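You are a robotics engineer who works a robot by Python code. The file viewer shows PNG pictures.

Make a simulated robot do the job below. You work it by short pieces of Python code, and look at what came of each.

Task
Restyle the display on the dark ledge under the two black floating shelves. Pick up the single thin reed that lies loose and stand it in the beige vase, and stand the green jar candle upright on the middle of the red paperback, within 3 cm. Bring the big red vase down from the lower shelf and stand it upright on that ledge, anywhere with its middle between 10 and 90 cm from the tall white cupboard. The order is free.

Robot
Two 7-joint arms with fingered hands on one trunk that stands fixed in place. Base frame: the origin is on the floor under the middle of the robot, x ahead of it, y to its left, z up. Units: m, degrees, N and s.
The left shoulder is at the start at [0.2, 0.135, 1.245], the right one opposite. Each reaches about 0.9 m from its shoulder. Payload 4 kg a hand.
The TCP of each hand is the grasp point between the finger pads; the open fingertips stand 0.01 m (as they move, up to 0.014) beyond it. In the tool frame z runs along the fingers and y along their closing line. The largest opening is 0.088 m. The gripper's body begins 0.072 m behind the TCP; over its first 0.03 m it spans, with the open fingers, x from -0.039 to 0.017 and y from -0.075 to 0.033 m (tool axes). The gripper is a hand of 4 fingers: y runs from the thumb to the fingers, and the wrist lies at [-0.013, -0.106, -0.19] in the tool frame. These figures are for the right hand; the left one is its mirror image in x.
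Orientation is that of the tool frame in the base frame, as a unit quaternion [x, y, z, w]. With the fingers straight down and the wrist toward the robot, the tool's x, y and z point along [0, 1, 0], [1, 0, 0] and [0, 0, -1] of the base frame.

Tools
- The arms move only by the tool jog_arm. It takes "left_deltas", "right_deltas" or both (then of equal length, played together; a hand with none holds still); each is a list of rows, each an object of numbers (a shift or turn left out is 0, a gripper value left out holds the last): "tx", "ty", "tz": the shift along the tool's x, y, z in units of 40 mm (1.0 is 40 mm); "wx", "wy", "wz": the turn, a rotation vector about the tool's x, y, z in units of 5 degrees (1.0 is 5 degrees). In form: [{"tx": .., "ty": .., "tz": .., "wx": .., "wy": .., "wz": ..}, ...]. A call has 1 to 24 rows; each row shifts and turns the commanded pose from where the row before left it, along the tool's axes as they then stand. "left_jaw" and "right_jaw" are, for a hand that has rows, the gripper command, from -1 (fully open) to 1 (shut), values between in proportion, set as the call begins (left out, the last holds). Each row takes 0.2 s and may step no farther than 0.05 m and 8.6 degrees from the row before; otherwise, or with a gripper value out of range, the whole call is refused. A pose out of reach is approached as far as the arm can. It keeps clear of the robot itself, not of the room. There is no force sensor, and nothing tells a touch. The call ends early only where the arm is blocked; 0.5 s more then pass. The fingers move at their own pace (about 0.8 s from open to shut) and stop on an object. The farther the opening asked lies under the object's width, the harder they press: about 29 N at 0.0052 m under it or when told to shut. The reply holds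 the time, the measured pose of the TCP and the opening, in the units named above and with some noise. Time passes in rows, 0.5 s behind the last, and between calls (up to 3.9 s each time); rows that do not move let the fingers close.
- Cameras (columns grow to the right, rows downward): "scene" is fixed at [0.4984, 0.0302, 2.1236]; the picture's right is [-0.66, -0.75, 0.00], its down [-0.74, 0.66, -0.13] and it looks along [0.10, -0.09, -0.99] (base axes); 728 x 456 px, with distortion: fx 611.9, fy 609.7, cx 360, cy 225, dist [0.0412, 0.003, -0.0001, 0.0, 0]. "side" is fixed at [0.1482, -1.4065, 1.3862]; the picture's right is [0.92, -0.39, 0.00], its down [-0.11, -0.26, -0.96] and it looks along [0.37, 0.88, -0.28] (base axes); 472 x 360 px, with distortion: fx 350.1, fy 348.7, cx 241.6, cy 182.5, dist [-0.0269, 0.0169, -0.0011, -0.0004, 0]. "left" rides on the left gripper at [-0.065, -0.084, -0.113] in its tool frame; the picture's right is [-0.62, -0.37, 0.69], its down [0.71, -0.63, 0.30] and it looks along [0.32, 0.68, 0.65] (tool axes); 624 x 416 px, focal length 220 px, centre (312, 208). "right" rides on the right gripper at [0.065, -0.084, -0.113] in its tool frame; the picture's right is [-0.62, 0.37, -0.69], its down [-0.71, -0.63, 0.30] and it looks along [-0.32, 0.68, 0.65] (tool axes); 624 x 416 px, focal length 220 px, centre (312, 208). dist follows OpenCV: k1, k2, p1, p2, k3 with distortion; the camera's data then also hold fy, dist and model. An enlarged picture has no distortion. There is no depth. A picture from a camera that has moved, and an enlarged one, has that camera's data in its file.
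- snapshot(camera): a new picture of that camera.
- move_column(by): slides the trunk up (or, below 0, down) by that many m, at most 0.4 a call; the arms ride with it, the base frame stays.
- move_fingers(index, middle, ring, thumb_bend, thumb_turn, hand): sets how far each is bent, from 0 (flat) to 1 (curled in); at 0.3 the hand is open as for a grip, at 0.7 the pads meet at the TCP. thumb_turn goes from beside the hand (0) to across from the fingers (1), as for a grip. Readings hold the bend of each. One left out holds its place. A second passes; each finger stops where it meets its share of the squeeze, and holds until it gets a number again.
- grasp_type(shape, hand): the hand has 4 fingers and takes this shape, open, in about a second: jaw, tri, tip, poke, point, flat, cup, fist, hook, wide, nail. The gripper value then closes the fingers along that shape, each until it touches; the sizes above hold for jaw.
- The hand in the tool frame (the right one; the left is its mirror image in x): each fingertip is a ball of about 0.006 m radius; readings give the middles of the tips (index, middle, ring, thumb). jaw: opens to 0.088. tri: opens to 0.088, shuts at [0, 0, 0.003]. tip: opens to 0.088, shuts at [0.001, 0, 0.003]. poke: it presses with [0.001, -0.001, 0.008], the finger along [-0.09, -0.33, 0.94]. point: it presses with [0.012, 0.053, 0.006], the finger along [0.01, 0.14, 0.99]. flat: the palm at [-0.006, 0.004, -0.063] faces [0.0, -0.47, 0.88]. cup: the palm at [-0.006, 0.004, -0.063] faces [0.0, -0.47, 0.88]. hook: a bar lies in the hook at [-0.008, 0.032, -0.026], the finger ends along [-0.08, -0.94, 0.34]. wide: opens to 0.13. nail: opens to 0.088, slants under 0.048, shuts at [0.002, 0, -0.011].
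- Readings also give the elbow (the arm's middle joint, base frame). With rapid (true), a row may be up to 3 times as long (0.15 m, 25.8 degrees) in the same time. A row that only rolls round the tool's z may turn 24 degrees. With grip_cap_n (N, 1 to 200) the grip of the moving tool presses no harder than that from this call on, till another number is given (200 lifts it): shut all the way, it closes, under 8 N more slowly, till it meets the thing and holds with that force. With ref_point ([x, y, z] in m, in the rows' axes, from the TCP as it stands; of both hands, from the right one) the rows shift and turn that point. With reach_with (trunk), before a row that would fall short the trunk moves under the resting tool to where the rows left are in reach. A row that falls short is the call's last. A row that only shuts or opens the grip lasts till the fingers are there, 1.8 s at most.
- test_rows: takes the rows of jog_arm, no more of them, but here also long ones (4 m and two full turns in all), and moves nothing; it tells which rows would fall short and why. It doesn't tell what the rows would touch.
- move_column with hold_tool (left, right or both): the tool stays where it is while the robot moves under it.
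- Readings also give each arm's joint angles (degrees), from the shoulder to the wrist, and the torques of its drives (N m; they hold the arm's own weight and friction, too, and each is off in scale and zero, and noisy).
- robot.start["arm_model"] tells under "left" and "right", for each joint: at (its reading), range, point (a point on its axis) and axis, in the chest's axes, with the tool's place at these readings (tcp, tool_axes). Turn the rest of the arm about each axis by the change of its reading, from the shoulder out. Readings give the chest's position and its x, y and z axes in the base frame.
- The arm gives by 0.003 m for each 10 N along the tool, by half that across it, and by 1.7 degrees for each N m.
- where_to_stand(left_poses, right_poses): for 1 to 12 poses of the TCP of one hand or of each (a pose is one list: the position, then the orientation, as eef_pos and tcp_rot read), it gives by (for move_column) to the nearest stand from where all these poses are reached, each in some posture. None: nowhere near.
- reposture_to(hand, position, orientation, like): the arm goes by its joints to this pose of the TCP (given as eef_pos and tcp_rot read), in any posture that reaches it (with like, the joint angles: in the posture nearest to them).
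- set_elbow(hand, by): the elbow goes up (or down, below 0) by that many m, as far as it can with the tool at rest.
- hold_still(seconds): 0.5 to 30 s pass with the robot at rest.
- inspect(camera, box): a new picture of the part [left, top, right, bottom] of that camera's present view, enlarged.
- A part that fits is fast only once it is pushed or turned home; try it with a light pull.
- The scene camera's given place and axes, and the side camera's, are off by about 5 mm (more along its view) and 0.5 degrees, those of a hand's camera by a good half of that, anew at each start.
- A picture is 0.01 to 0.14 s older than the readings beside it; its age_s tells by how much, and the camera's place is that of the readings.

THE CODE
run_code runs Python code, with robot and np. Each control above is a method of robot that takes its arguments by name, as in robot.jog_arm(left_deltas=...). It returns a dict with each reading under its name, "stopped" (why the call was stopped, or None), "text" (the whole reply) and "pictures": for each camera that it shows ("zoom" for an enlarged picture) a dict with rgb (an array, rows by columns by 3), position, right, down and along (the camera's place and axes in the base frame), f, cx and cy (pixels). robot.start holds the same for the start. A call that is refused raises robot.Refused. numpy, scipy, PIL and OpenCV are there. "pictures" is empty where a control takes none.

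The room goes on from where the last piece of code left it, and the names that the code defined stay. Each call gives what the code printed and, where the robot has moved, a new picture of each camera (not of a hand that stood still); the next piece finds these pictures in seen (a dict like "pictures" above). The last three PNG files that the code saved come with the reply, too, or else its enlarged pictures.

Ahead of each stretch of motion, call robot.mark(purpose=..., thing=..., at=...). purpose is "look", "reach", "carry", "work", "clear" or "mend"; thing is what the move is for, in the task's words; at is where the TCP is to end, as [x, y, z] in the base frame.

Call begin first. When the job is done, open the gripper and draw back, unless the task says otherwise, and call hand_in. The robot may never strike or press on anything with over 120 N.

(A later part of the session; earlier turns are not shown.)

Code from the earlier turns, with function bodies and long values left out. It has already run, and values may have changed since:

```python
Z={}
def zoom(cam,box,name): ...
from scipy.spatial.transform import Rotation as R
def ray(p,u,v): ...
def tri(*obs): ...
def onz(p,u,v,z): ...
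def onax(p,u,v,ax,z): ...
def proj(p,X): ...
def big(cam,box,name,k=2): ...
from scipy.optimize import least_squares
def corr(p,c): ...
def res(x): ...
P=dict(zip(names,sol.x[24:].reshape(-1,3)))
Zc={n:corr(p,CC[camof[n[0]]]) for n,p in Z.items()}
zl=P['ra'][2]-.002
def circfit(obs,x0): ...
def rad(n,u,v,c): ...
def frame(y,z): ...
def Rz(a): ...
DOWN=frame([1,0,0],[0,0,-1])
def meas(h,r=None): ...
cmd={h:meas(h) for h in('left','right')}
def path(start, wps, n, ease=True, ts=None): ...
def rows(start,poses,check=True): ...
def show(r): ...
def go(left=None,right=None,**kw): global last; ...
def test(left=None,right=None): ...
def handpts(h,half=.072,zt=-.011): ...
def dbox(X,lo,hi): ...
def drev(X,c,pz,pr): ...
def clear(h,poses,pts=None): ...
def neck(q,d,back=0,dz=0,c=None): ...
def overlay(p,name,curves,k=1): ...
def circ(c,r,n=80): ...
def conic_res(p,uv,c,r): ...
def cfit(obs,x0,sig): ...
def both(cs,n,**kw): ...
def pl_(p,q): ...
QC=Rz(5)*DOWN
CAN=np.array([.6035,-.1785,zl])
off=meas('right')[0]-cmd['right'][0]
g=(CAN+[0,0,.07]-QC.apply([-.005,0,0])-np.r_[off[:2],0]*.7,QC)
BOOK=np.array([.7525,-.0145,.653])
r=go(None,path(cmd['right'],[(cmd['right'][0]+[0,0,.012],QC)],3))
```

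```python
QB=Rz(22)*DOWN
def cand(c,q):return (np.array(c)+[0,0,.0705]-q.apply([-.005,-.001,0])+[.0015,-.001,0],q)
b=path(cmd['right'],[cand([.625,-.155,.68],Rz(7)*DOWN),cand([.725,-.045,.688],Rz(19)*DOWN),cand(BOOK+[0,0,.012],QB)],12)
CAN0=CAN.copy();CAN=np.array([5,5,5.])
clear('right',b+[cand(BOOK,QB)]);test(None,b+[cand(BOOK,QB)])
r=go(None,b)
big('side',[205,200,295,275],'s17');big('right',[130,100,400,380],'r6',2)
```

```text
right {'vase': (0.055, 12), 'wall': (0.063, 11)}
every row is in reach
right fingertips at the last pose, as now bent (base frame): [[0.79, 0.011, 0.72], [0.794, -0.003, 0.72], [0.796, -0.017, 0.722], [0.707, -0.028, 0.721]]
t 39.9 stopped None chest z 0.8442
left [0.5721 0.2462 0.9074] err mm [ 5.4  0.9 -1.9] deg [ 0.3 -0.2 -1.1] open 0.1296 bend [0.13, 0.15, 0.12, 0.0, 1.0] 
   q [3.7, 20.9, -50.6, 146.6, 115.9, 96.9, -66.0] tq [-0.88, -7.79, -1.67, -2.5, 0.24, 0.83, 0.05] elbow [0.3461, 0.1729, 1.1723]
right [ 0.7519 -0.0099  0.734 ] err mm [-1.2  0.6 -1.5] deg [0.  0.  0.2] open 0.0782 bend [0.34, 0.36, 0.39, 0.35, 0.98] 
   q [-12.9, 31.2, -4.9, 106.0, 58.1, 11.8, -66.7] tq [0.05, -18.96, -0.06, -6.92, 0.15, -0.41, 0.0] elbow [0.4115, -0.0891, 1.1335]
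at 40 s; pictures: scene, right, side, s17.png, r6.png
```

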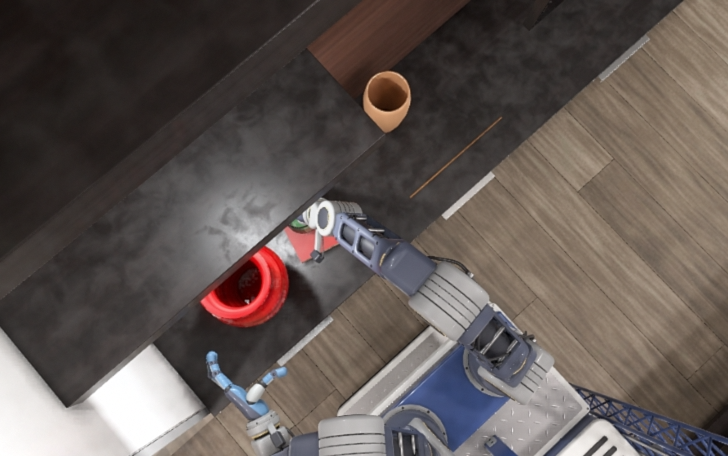

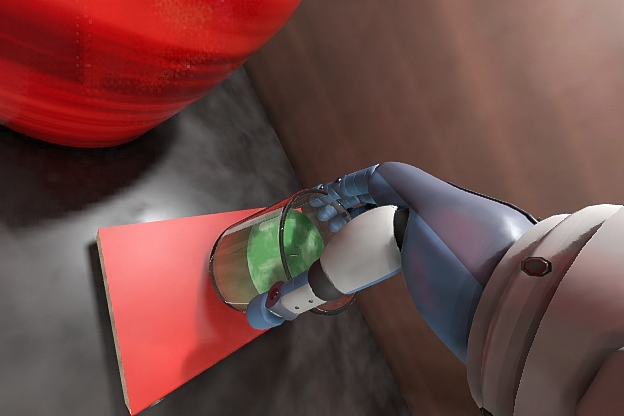

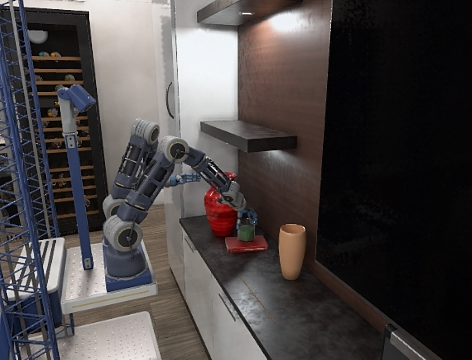

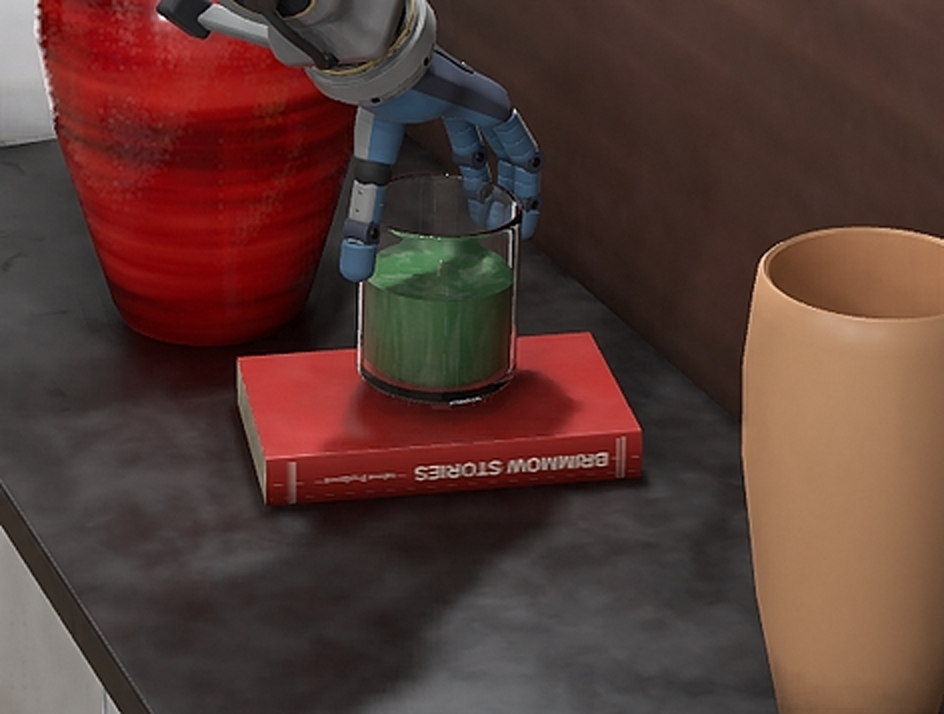

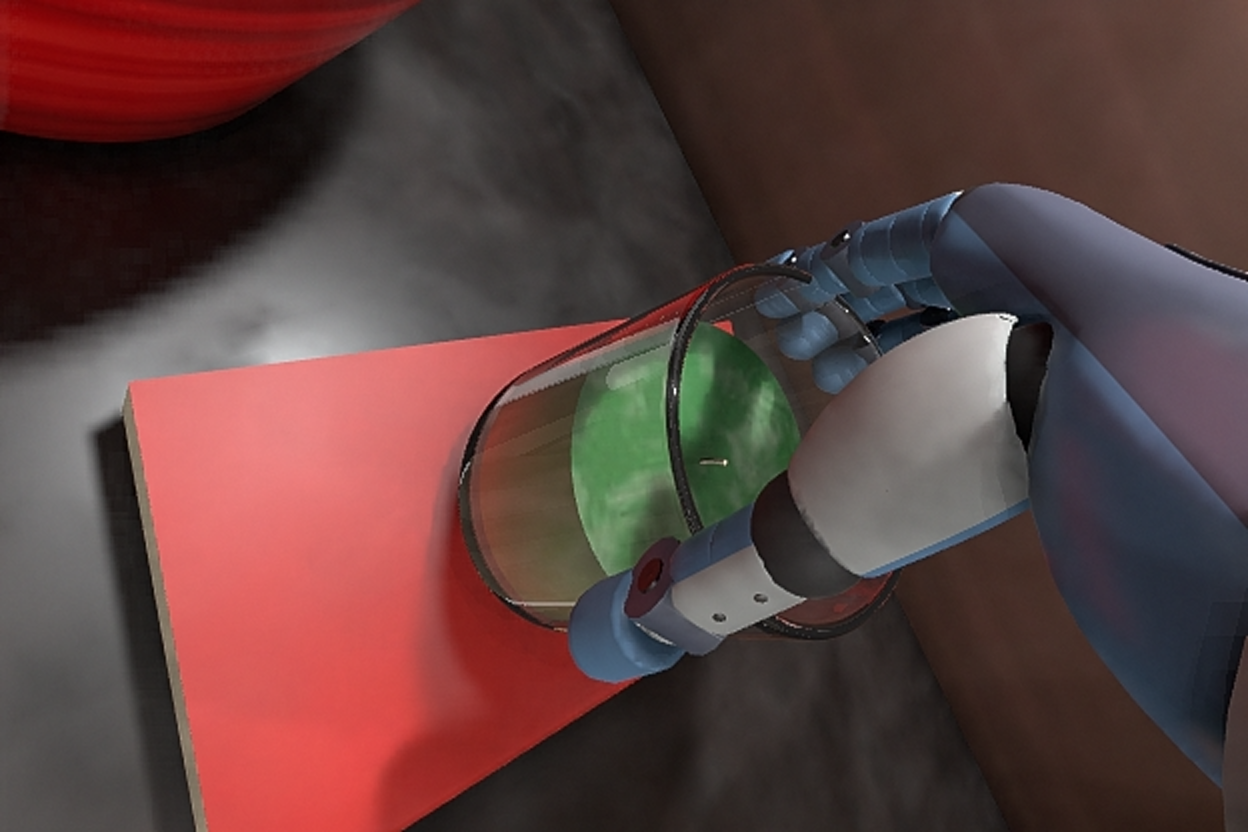

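```python
r=go(None,path(cmd['right'],[cand(BOOK+[0,0,-.0012],QB)],4))
big('side',[205,200,295,275],'s18')
AM=robot.start['arm_model']
def fk(h,q,cz):
    m=AM[h];Rr=R.identity();t=np.zeros(3);pts=[]
    for i in range(7):
        p=np.array(m['point'][i]);ax=np.array(m['axis'][i]);Ri=R.from_rotvec(ax/np.linalg.norm(ax)*np.radians(q[i]-m['at'][i]))
        pts.append(Rr.apply(p)+t)
        t=t+Rr.apply(p-Ri.apply(p));Rr=Rr*Ri
    c=np.array([.2016,-.0004,cz])
    return Rr.apply(m['tcp'])+t+c,Rr*R.from_matrix(np.array(m['tool_axes']).T),np.array(pts)+c
def ik(h,pose,q0,cz):
    rg=np.array(AM[h]['range']);q0=np.clip(q0,rg[:,0]+.01,rg[:,1]-.01)
    def f(q):
        p,Q,_=fk(h,q,cz);return np.r_[(p-pose[0])*1000,np.degrees((Q*pose[1].inv()).as_rotvec())*3,(q-q0)*.02*np.array([2,2,2,1,1,1,1])]
    s=least_squares(f,q0,bounds=rg.T);return s.x,np.abs(s.fun[:6]).max()
cz=r['chest position'][2];q=np.array(r['right_joint angles']);print(fk('right',q,cz)[0],r['right_eef_pos'])
def sim(poses,q,every=3):
    for i,p in enumerate(poses):
        q,e=ik('right',p,q,cz)
        if i%every==0 or i==len(poses)-1:print(i,p[0].round(3),q.round(0),round(e,2),fk('right',q,cz)[2][3].round(2))
    return q
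up=(cmd['right'][0]+[-.005,-.003,.06],QB)
p1=path(cmd['right'],[up,(np.array([.66,-.2,.765]),Rz(6)*DOWN),(np.array([.622,-.30,.69]),DOWN)],14)
q1=sim(p1,q);p2=path(p1[-1],[(np.array([.622,-.30,.628]),DOWN)],4);q2=sim(p2,q1)
```

```text
t 41.0 stopped None chest z 0.8444
left [0.572  0.2462 0.9075] err mm [ 5.3  0.9 -1.8] deg [ 0.3 -0.2 -1.1] open 0.1296 bend [0.13, 0.15, 0.12, 0.0, 1.0] 
   q [3.7, 21.0, -50.6, 146.6, 115.9, 96.9, -66.0] tq [-0.64, -7.66, -1.16, -2.55, 0.32, 0.9, 0.04] elbow [0.3492, 0.1742, 1.174]
right [ 0.7508 -0.0092  0.7244] err mm [-2.3  1.3  2.1] deg [ 0.  -0.2  0.2] open 0.0782 bend [0.34, 0.36, 0.39, 0.35, 0.98] 
   q [-9.9, 32.1, -0.9, 106.6, 60.0, 9.3, -69.7] tq [0.75, -15.84, -0.56, -4.64, 0.07, -0.49, -0.05] elbow [0.4204, -0.0972, 1.1275]
[ 0.75058877 -0.00988783  0.72608298] [0.7508, -0.0092, 0.7244]
0 [ 0.753 -0.011  0.743] [-12.  31.  -4. 105.  52.  12. -61.] 0.01 [ 0.41 -0.09  1.14]
3 [ 0.734 -0.036  0.781] [-14.  24.  -9. 109.  43.  15. -50.] 0.0 [ 0.38 -0.1   1.16]
6 [ 0.687 -0.137  0.773] [ -3.  18.  -9. 120.  65.  13. -76.] 0.02 [ 0.35 -0.13  1.18]
9 [ 0.649 -0.227  0.755] [   6.   18.  -14.  126.   85.   17. -102.] 0.01 [ 0.34 -0.16  1.18]
12 [ 0.625 -0.292  0.698] [  12.   26.  -19.  129.  108.   25. -129.] 0.0 [ 0.38 -0.19  1.15]
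13 [ 0.622 -0.3    0.69 ] [  13.   27.  -19.  129.  110.   26. -131.] 0.0 [ 0.39 -0.19  1.15]
0 [ 0.622 -0.3    0.678] [  13.   29.  -19.  129.  113.   28. -135.] 0.0 [ 0.4  -0.19  1.14]
3 [ 0.622 -0.3    0.628] [  13.   38.  -20.  129.  126.   33. -147.] 0.0 [ 0.44 -0.2   1.11]
at 41 s; pictures: scene, right, side, s18.png
```

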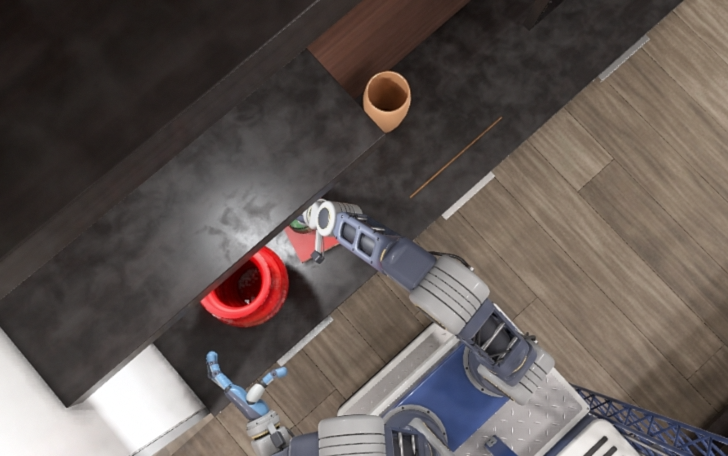

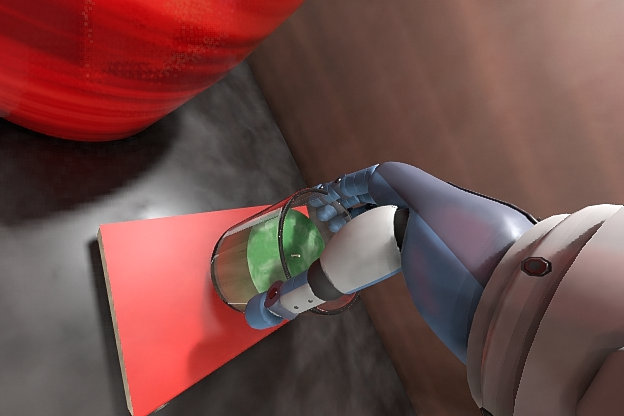

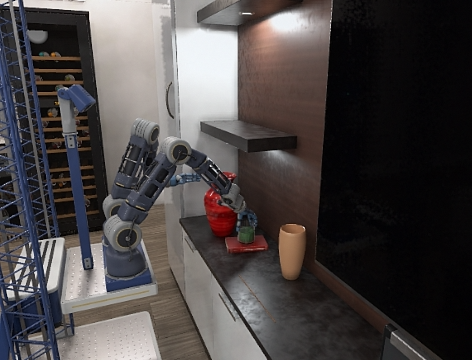

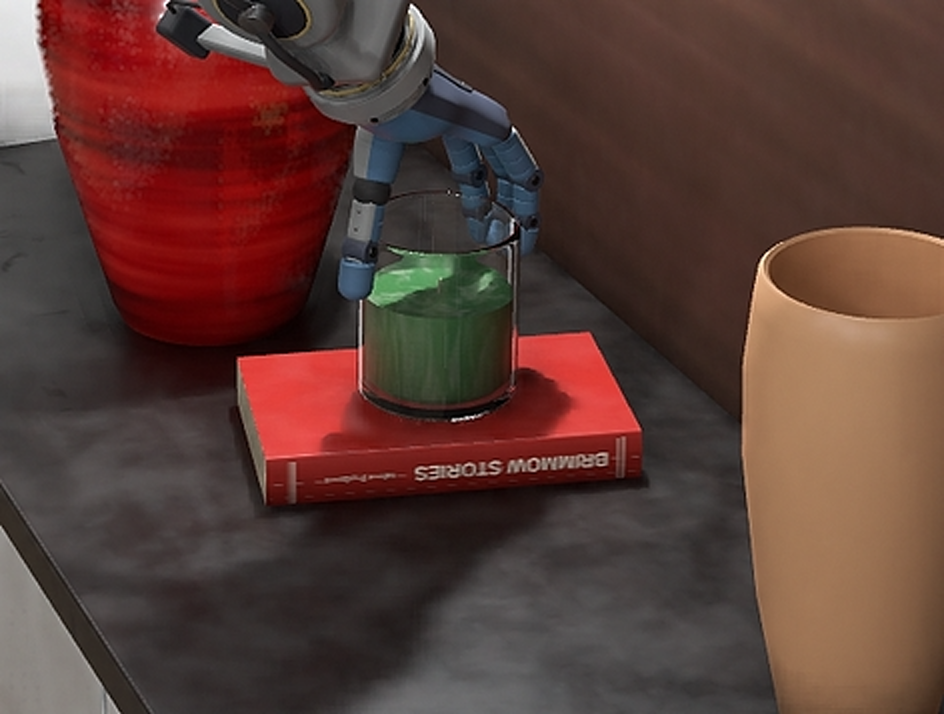

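```python
CAN=BOOK.copy()
robot.mark(purpose='clear',thing='green jar candle',at=[float(x) for x in up[0]])
c0=cmd['right']
p0=[(c0[0]+[0,0,.001],QB),(c0[0]+[0,0,.002],QB),(c0[0]+[0,0,.012],QB),(c0[0]+[-.002,-.001,.035],QB),(c0[0]+[-.008,-.006,.058],QB)]
hovr=(np.array([.6235,-.297,.675]),DOWN)
p1=path(p0[-1],[(np.array([.68,-.14,.785]),Rz(12)*DOWN),(np.array([.635,-.265,.735]),Rz(2)*DOWN),hovr],12)
clear('right',p0[2:]+p1);rows(p0[-1],p1)
r=go(None,p0,right_jaw=-1)
robot.mark(purpose='reach',thing='thin reed',at=[.622,-.297,.627])
r=go(None,p1)
last=robot.grasp_type(shape='nail',hand='right');print(last['right_fingertips'],last['right_opening'],last['right_bend'])
big('right',[190,140,450,416],'r7',2)
```

```text
right {'vase': (0.057, 0), 'wall': (0.063, 0), 'ledge': (0.053, 14), 'candle': (0.02, 0), 'beige': (0.053, 11)}
t 43.7 stopped None chest z 0.8442
left [0.5721 0.2461 0.9074] err mm [ 5.4  0.8 -1.9] deg [ 0.3 -0.2 -1.1] open 0.1296 bend [0.13, 0.15, 0.12, 0.0, 1.0] 
   q [3.7, 20.9, -50.6, 146.6, 115.9, 96.9, -66.0] tq [-1.05, -8.01, -1.46, -2.49, 0.27, 0.82, 0.08] elbow [0.3492, 0.1742, 1.174]
right [ 0.7426 -0.0163  0.78  ] err mm [-2.5  0.2 -0.3] deg [0. 0. 0.] open 0.1289 bend [0.13, 0.15, 0.12, 0.0, 1.0] 
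   q [-19.6, 26.1, -14.2, 105.7, 50.1, 18.4, -57.1] tq [-0.28, -16.15, -0.91, -5.37, 0.06, -0.39, -0.06] elbow [0.3813, -0.0797, 1.1556]
t 46.5 stopped None chest z 0.8445
left [0.5721 0.2458 0.9075] err mm [ 5.4  0.5 -1.8] deg [ 0.3 -0.2 -1.1] open 0.1296 bend [0.13, 0.15, 0.12, 0.0, 1.0] 
   q [3.7, 21.0, -50.6, 146.6, 115.9, 96.9, -66.0] tq [-0.6, -8.17, -1.4, -2.54, 0.26, 0.88, 0.04] elbow [0.3492, 0.1742, 1.174]
right [ 0.6202 -0.2986  0.6729] err mm [-3.3 -1.6 -2.1] deg [-0.2 -0.2  0.3] open 0.1289 bend [0.13, 0.15, 0.12, 0.0, 1.0] 
   q [17.0, 29.0, -14.5, 129.3, 116.3, 26.2, -139.4] tq [-0.53, -14.66, -0.95, -3.31, 0.15, 0.4, -0.03] elbow [0.3949, -0.2036, 1.1422]
[[-0.0001, 0.0488, 0.0012], [-0.0068, -0.0017, -0.0378], [-0.0208, -0.0048, -0.041], [0.0005, -0.0516, 0.0014]] 0.0773 [0.31, 0.91, 0.91, 0.33, 0.97]
at 48 s; pictures: scene, right, side, r7.png
```

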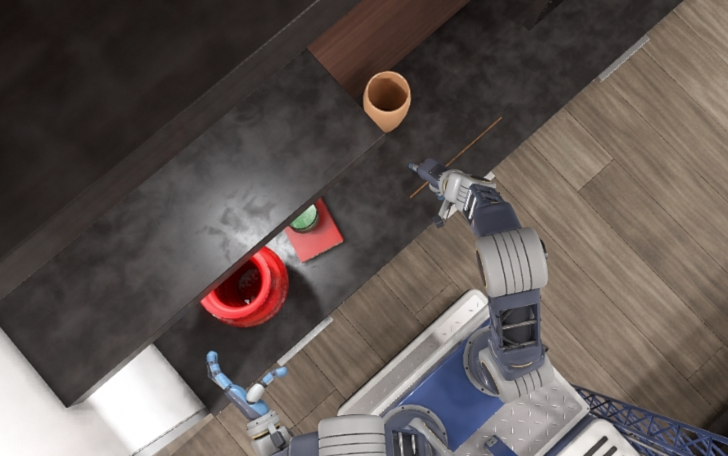

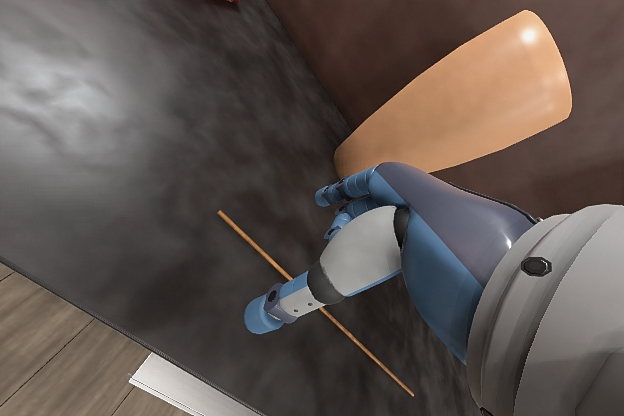

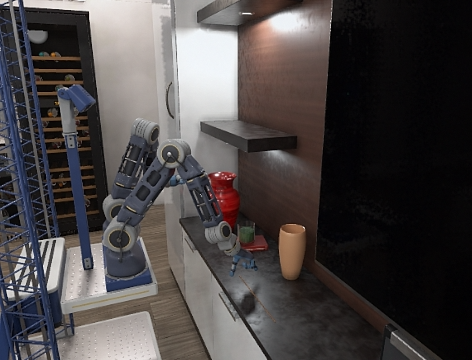

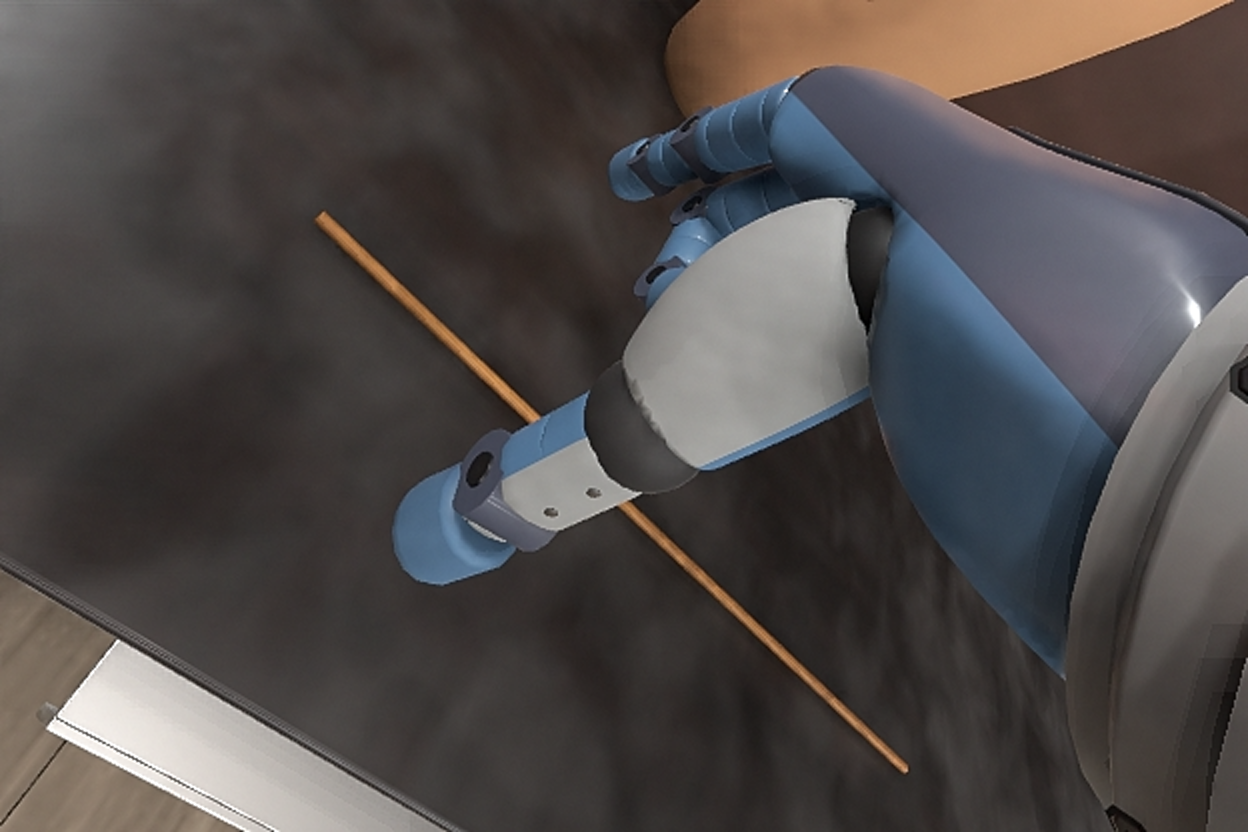

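```python
print(onz(Z['r7'],321,215,.6278),onz(Z['r7'],905,769,.6278))
print(tri((Z['r7'],321,215),(Zc['s3'],402,597),(Zc['c2'],1196,276)),tri((Z['r7'],905,769),(Zc['s6'],591,627),(Zc['c1'],583,118)))
o,d=ray(Z['r7'],321,215);print('dia',np.linalg.norm(onz(Z['r7'],321,215,.6278)-o)*15/Z['r7']['f'])
r=go(None,path(cmd['right'],[(np.array([.625,-.297,.642]),DOWN)],5),right_jaw=.66)
print(r['right_fingertips'])
big('right',[220,190,360,330],'r8',2);big('side',[215,255,285,315],'s19')
```

```text
[ 0.6244 -0.2462  0.6278] [ 0.6238 -0.5606  0.6278]
(array([ 0.6216, -0.2465,  0.6292]), [0.0018, 0.0014, 0.0006]) (array([ 0.6219, -0.5576,  0.6286]), [0.0013, 0.0007, 0.0007])
dia 0.0041129509048263785
t 51.3 stopped None chest z 0.8445
left [0.5721 0.2459 0.9075] err mm [ 5.4  0.6 -1.8] deg [ 0.3 -0.2 -1.1] open 0.1296 bend [0.13, 0.15, 0.12, 0.0, 1.0] 
   q [3.7, 21.0, -50.6, 146.6, 115.9, 96.9, -66.0] tq [-0.63, -7.93, -1.4, -2.51, 0.27, 0.86, 0.08] elbow [0.3492, 0.1742, 1.174]
right [ 0.6229 -0.2978  0.6416] err mm [-2.1 -0.8 -0.4] deg [-0.1 -0.1  0.3] open 0.0192 bend [0.73, 0.93, 0.95, 0.5, 1.0] 
   q [14.5, 34.6, -17.0, 129.3, 124.3, 30.5, -146.3] tq [-0.29, -15.58, -0.96, -3.01, 0.13, 0.43, 0.03] elbow [0.4213, -0.2054, 1.1239]
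[[0.002, 0.0118, -0.011], [-0.0071, -0.0027, -0.0397], [-0.0215, -0.0048, -0.0462], [0.0016, -0.0177, -0.0126]]
at 51 s; pictures: scene, right, side, r8.png, s19.png
```

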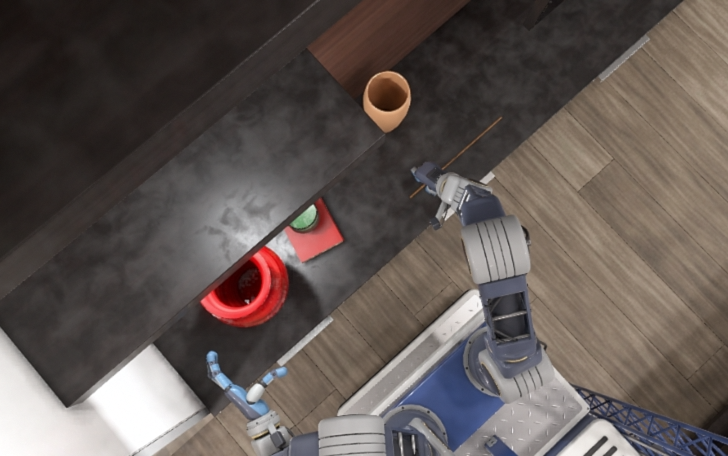

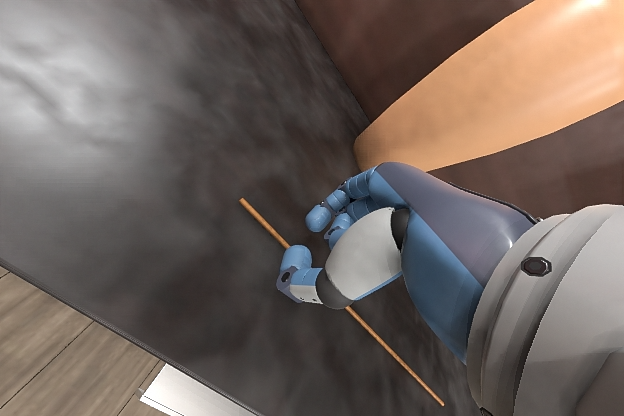

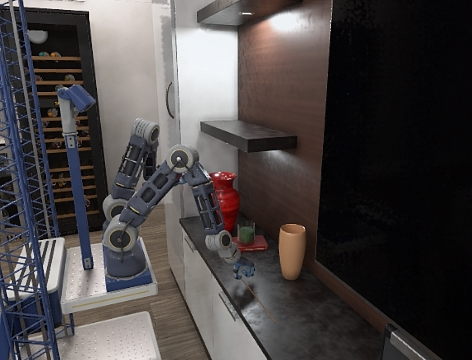

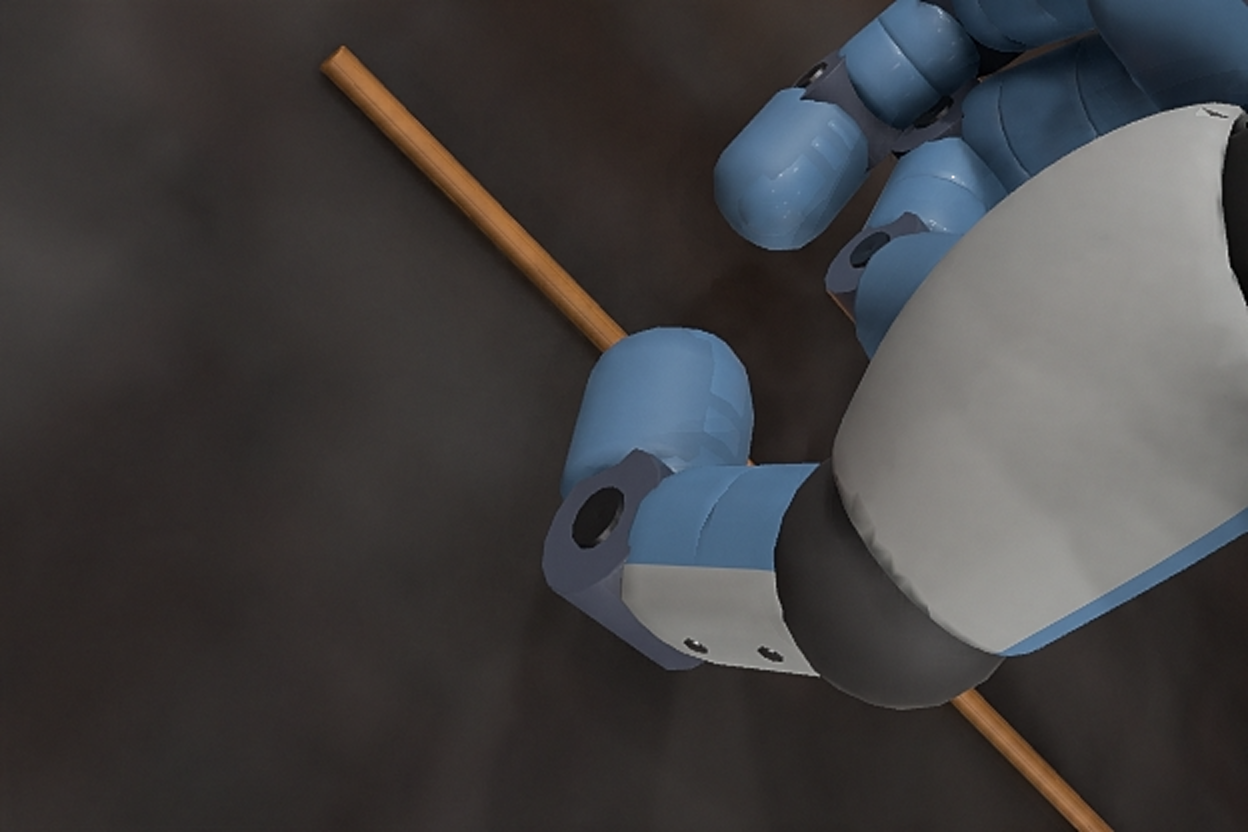

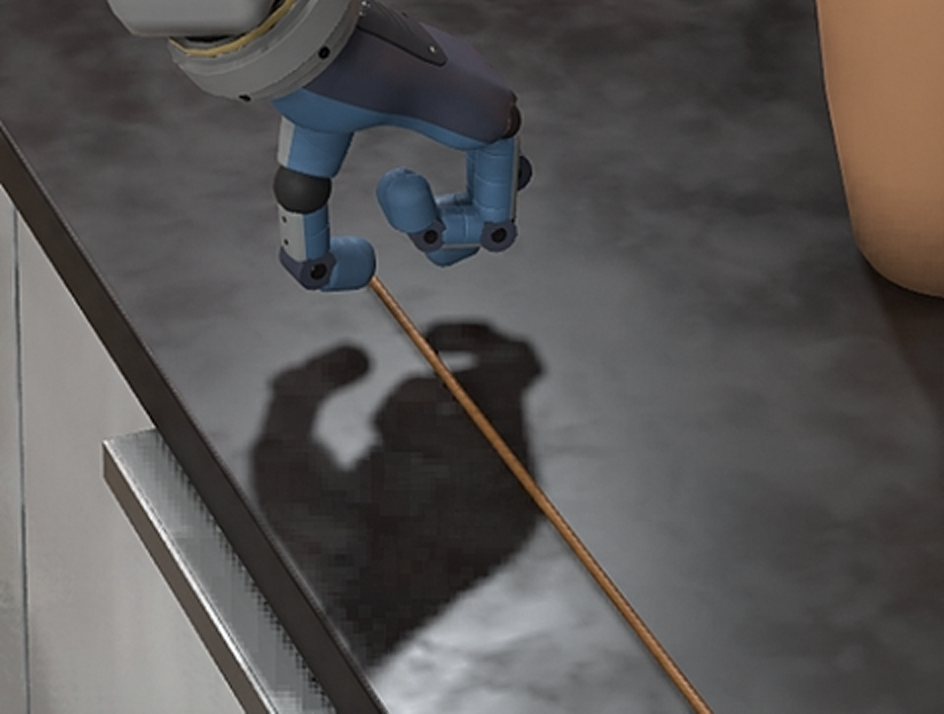

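```python
print(onz(Z['r8'],334,58,.6285))
b=[(np.array([.6255,-.302,.634]),DOWN),(np.array([.626,-.306,.626]),DOWN),(np.array([.626,-.307,.6215]),DOWN),(np.array([.626,-.307,.6187]),DOWN)]
r=go(None,b);print(r['right_fingertips'])
big('right',[250,190,370,310],'r9',2)
r=go(None,[cmd['right']],right_jaw=1,grip_cap_n=5);print(r['right_fingertips'])
big('right',[250,190,370,310],'r10',2);big('side',[215,255,285,315],'s20')
```

```text
[ 0.6229 -0.2466  0.6285]
t 52.6 stopped None chest z 0.8446
left [0.572  0.246  0.9073] err mm [ 5.3  0.7 -2. ] deg [ 0.3 -0.2 -1.1] open 0.1296 bend [0.13, 0.15, 0.12, 0.0, 1.0] 
   q [3.7, 21.1, -50.5, 146.6, 116.0, 97.0, -66.0] tq [-1.13, -8.36, -1.45, -2.7, 0.26, 0.73, 0.07] elbow [0.3492, 0.1742, 1.174]
right [ 0.6244 -0.3065  0.6223] err mm [-1.6  0.5  3.6] deg [ 0.1 -0.4  0.3] open 0.016 bend [0.73, 0.93, 0.95, 0.5, 1.0] 
   q [15.1, 38.5, -18.0, 127.7, 125.7, 33.4, -148.2] tq [-0.16, -11.2, -1.95, -1.94, 0.17, -0.56, -0.14] elbow [0.4397, -0.2132, 1.1071]
[[0.002, 0.0124, -0.0118], [-0.0071, -0.0027, -0.0397], [-0.0218, -0.0059, -0.0473], [0.0014, -0.0132, -0.0121]]
t 53.3 stopped None chest z 0.8446
left [0.5721 0.2459 0.9074] err mm [ 5.4  0.6 -1.9] deg [ 0.3 -0.2 -1.1] open 0.1296 bend [0.13, 0.15, 0.12, 0.0, 1.0] 
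   q [3.7, 21.0, -50.6, 146.6, 116.0, 97.0, -66.0] tq [-0.84, -8.33, -1.53, -2.35, 0.25, 0.84, 0.06] elbow [0.3492, 0.1742, 1.174]
right [ 0.625  -0.3074  0.6215] err mm [-1.  -0.4  2.8] deg [ 0.  -0.5  0.2] open 0.0066 bend [0.75, 0.93, 0.95, 0.51, 1.0] 
   q [15.1, 38.5, -18.0, 127.6, 125.7, 33.5, -148.1] tq [0.24, -10.74, -1.16, -0.27, -0.32, -0.87, -0.1] elbow [0.4397, -0.2132, 1.1071]
[[0.0031, 0.0069, -0.0108], [-0.0071, -0.0027, -0.0397], [-0.0218, -0.0059, -0.0473], [0.0019, -0.0085, -0.0127]]
at 54 s; pictures: scene, right, side, r9.png, r10.png, s20.png
```

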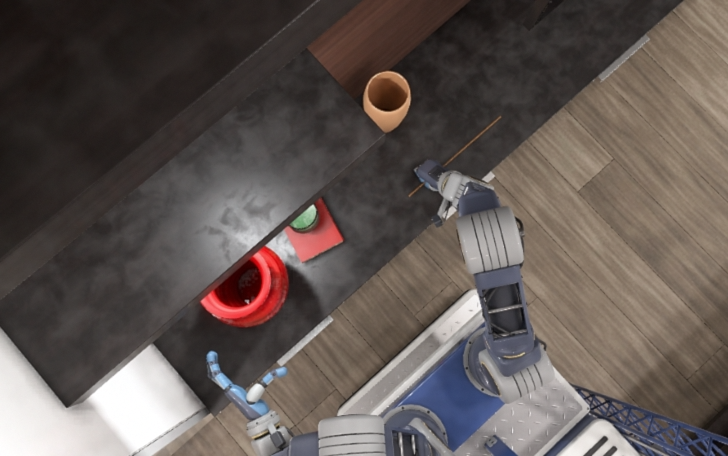

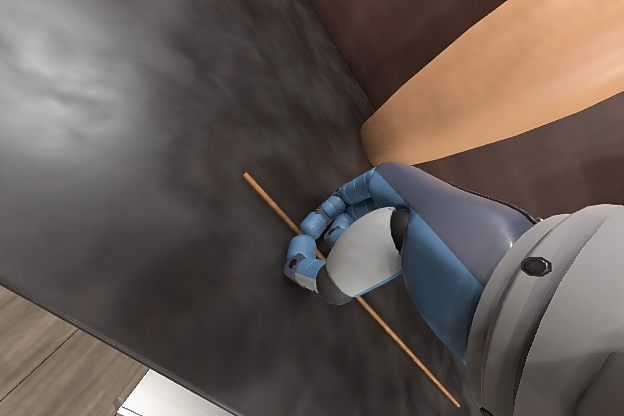

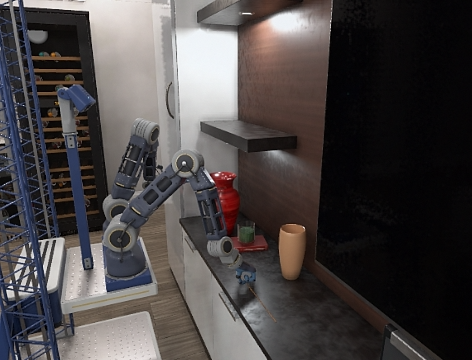

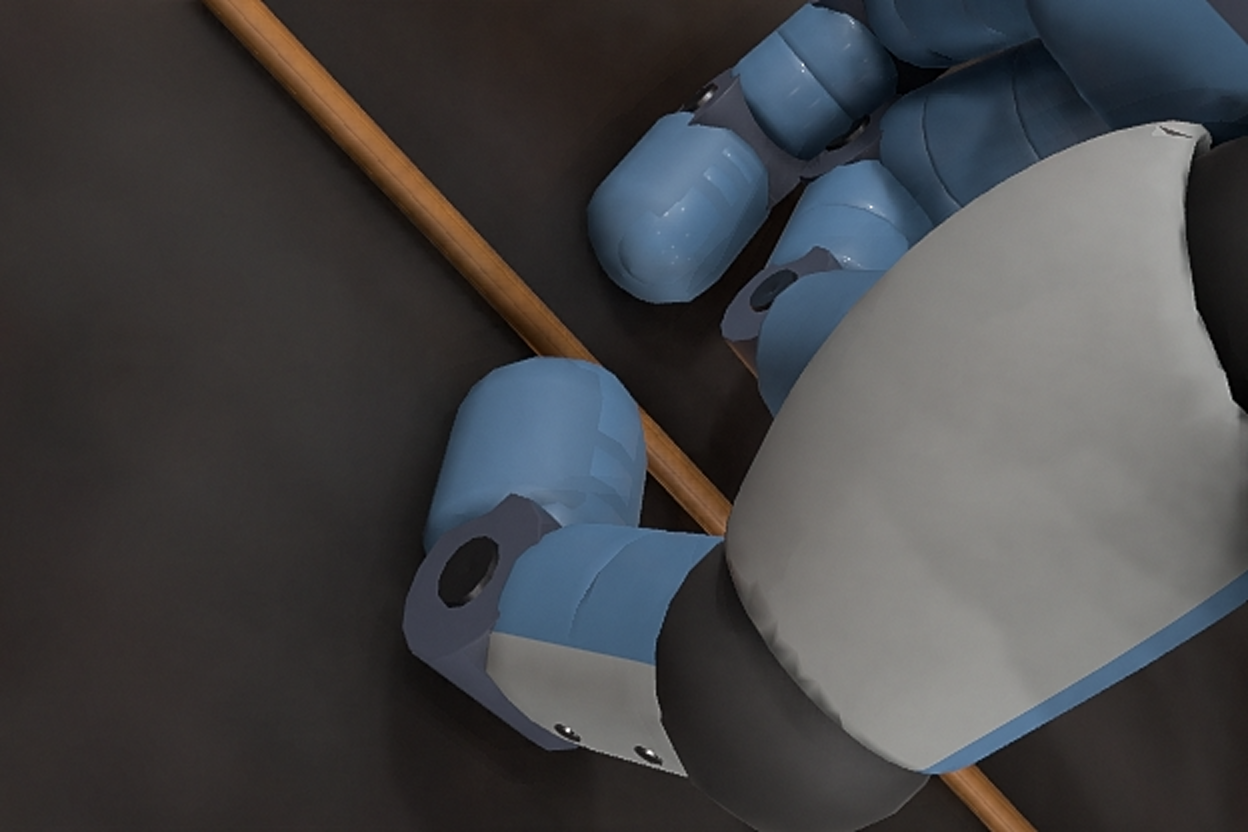

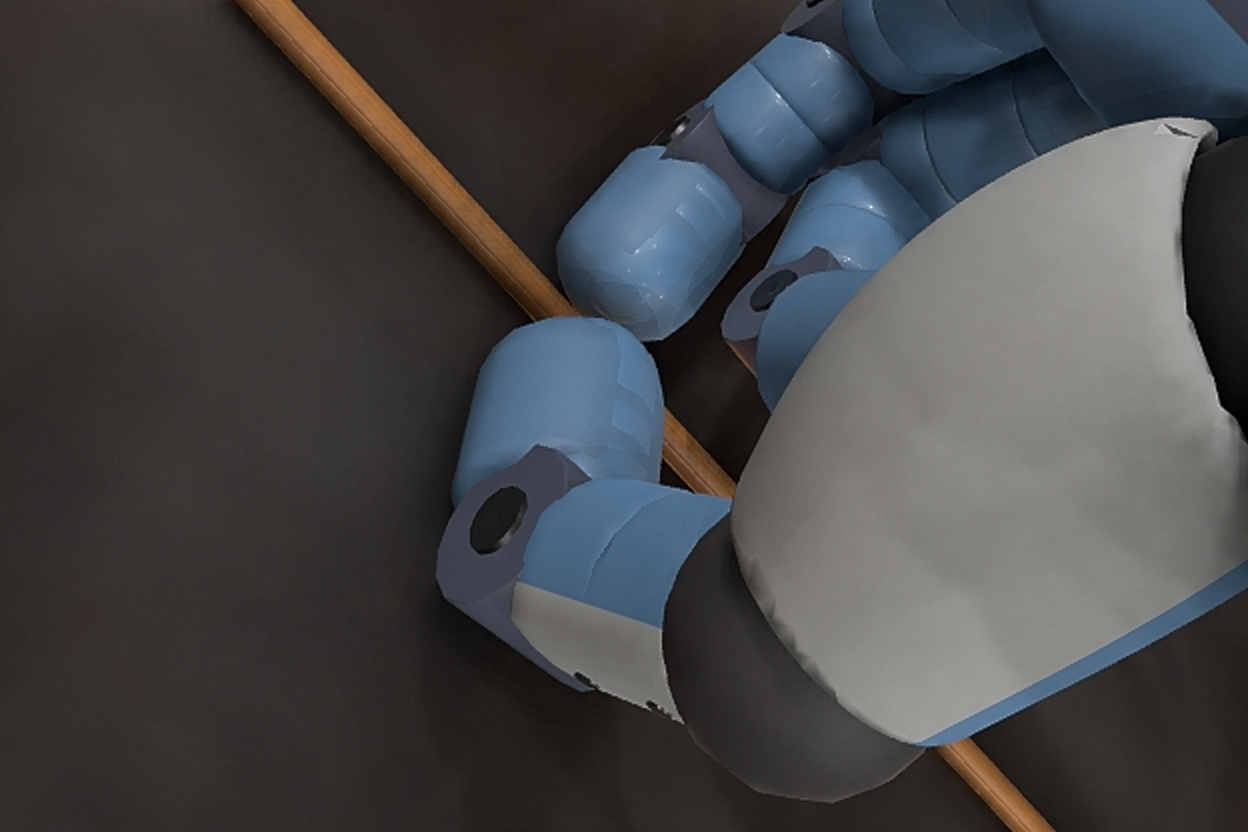

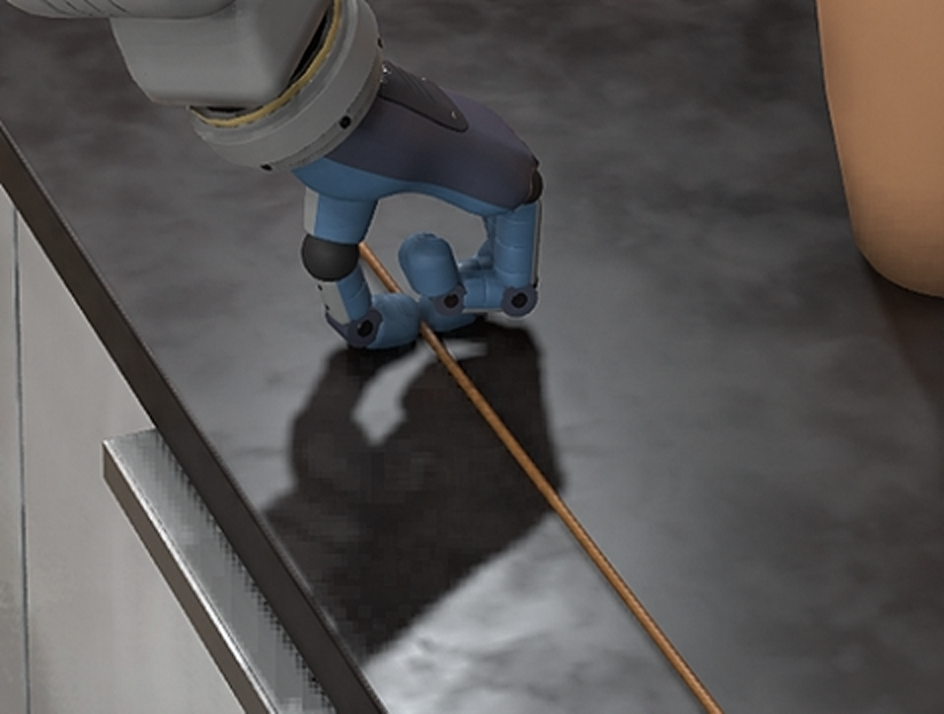

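```python
robot.mark(purpose='carry',thing='thin reed',at=[.811,-.329,.89])
c0=cmd['right'][0]
r=go(None,[(c0+[0,0,.008*i],DOWN) for i in range(1,6)]);print(r['right_fingertips'])
big('right',[220,150,480,416],'r11',2);big('side',[205,245,305,335],'s21')
```

```text
t 54.9 stopped None chest z 0.8445
left [0.5721 0.2459 0.9076] err mm [ 5.4  0.6 -1.7] deg [ 0.3 -0.2 -1.1] open 0.1296 bend [0.13, 0.15, 0.12, 0.0, 1.0] 
   q [3.7, 21.0, -50.6, 146.6, 115.9, 96.9, -66.0] tq [-0.72, -7.74, -1.46, -2.32, 0.26, 0.83, 0.09] elbow [0.3492, 0.1742, 1.174]
right [ 0.6228 -0.3073  0.659 ] err mm [-3.2 -0.3  0.3] deg [-0.1 -0.2  0.2] open 0.0 bend [0.76, 0.99, 1.0, 0.52, 1.0] 
   q [16.1, 32.1, -16.9, 128.1, 117.6, 28.8, -140.8] tq [-0.22, -14.01, -0.84, -3.78, 0.05, 0.32, 0.07] elbow [0.4103, -0.2063, 1.1306]
[[0.0037, 0.0042, -0.0109], [-0.0075, -0.0031, -0.0467], [-0.0212, -0.0051, -0.0531], [0.0018, -0.0076, -0.0119]]
at 55 s; pictures: scene, right, side, r11.png, s21.png
```

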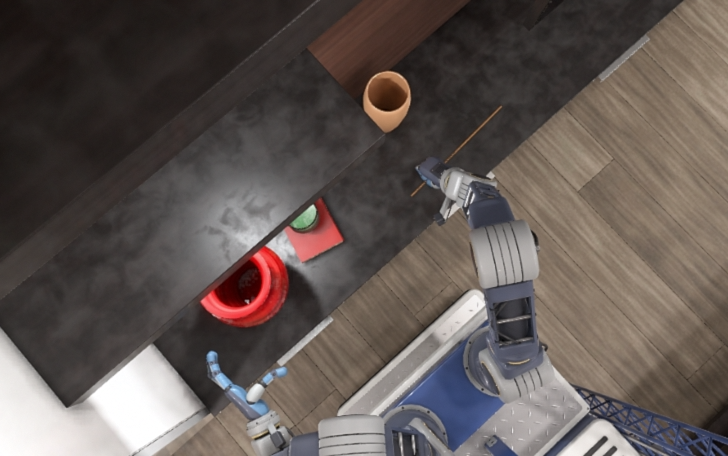

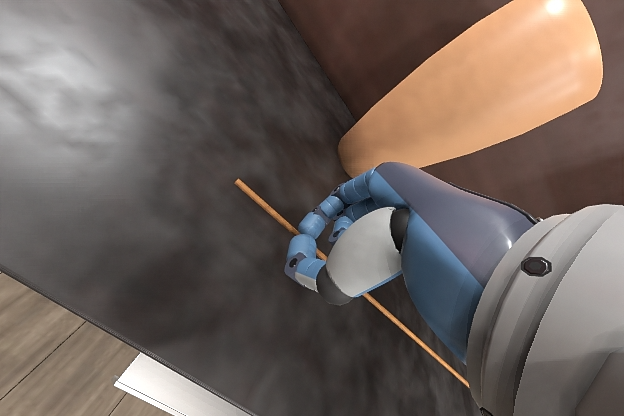

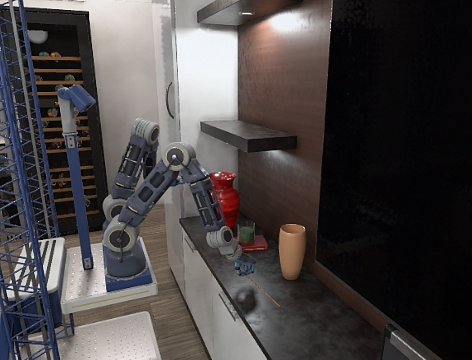

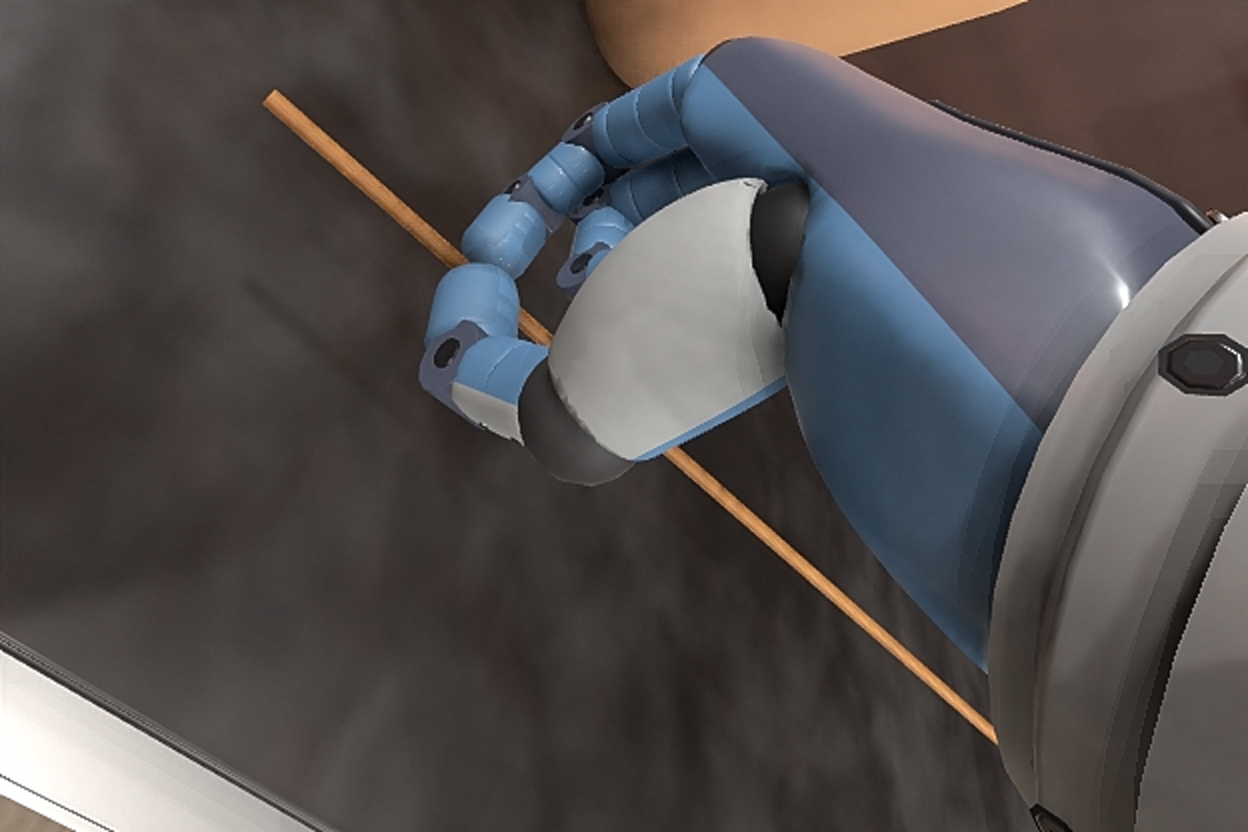

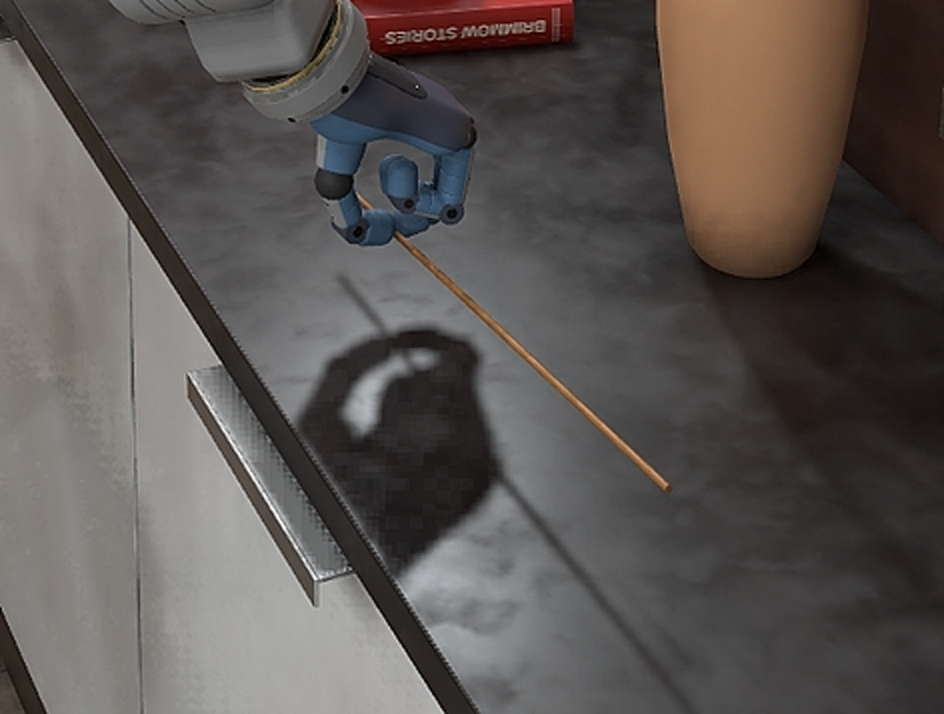

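```python
big('scene',[390,80,530,220],'c3',2)
```

```text
at 55 s; pictures: c3.png
```

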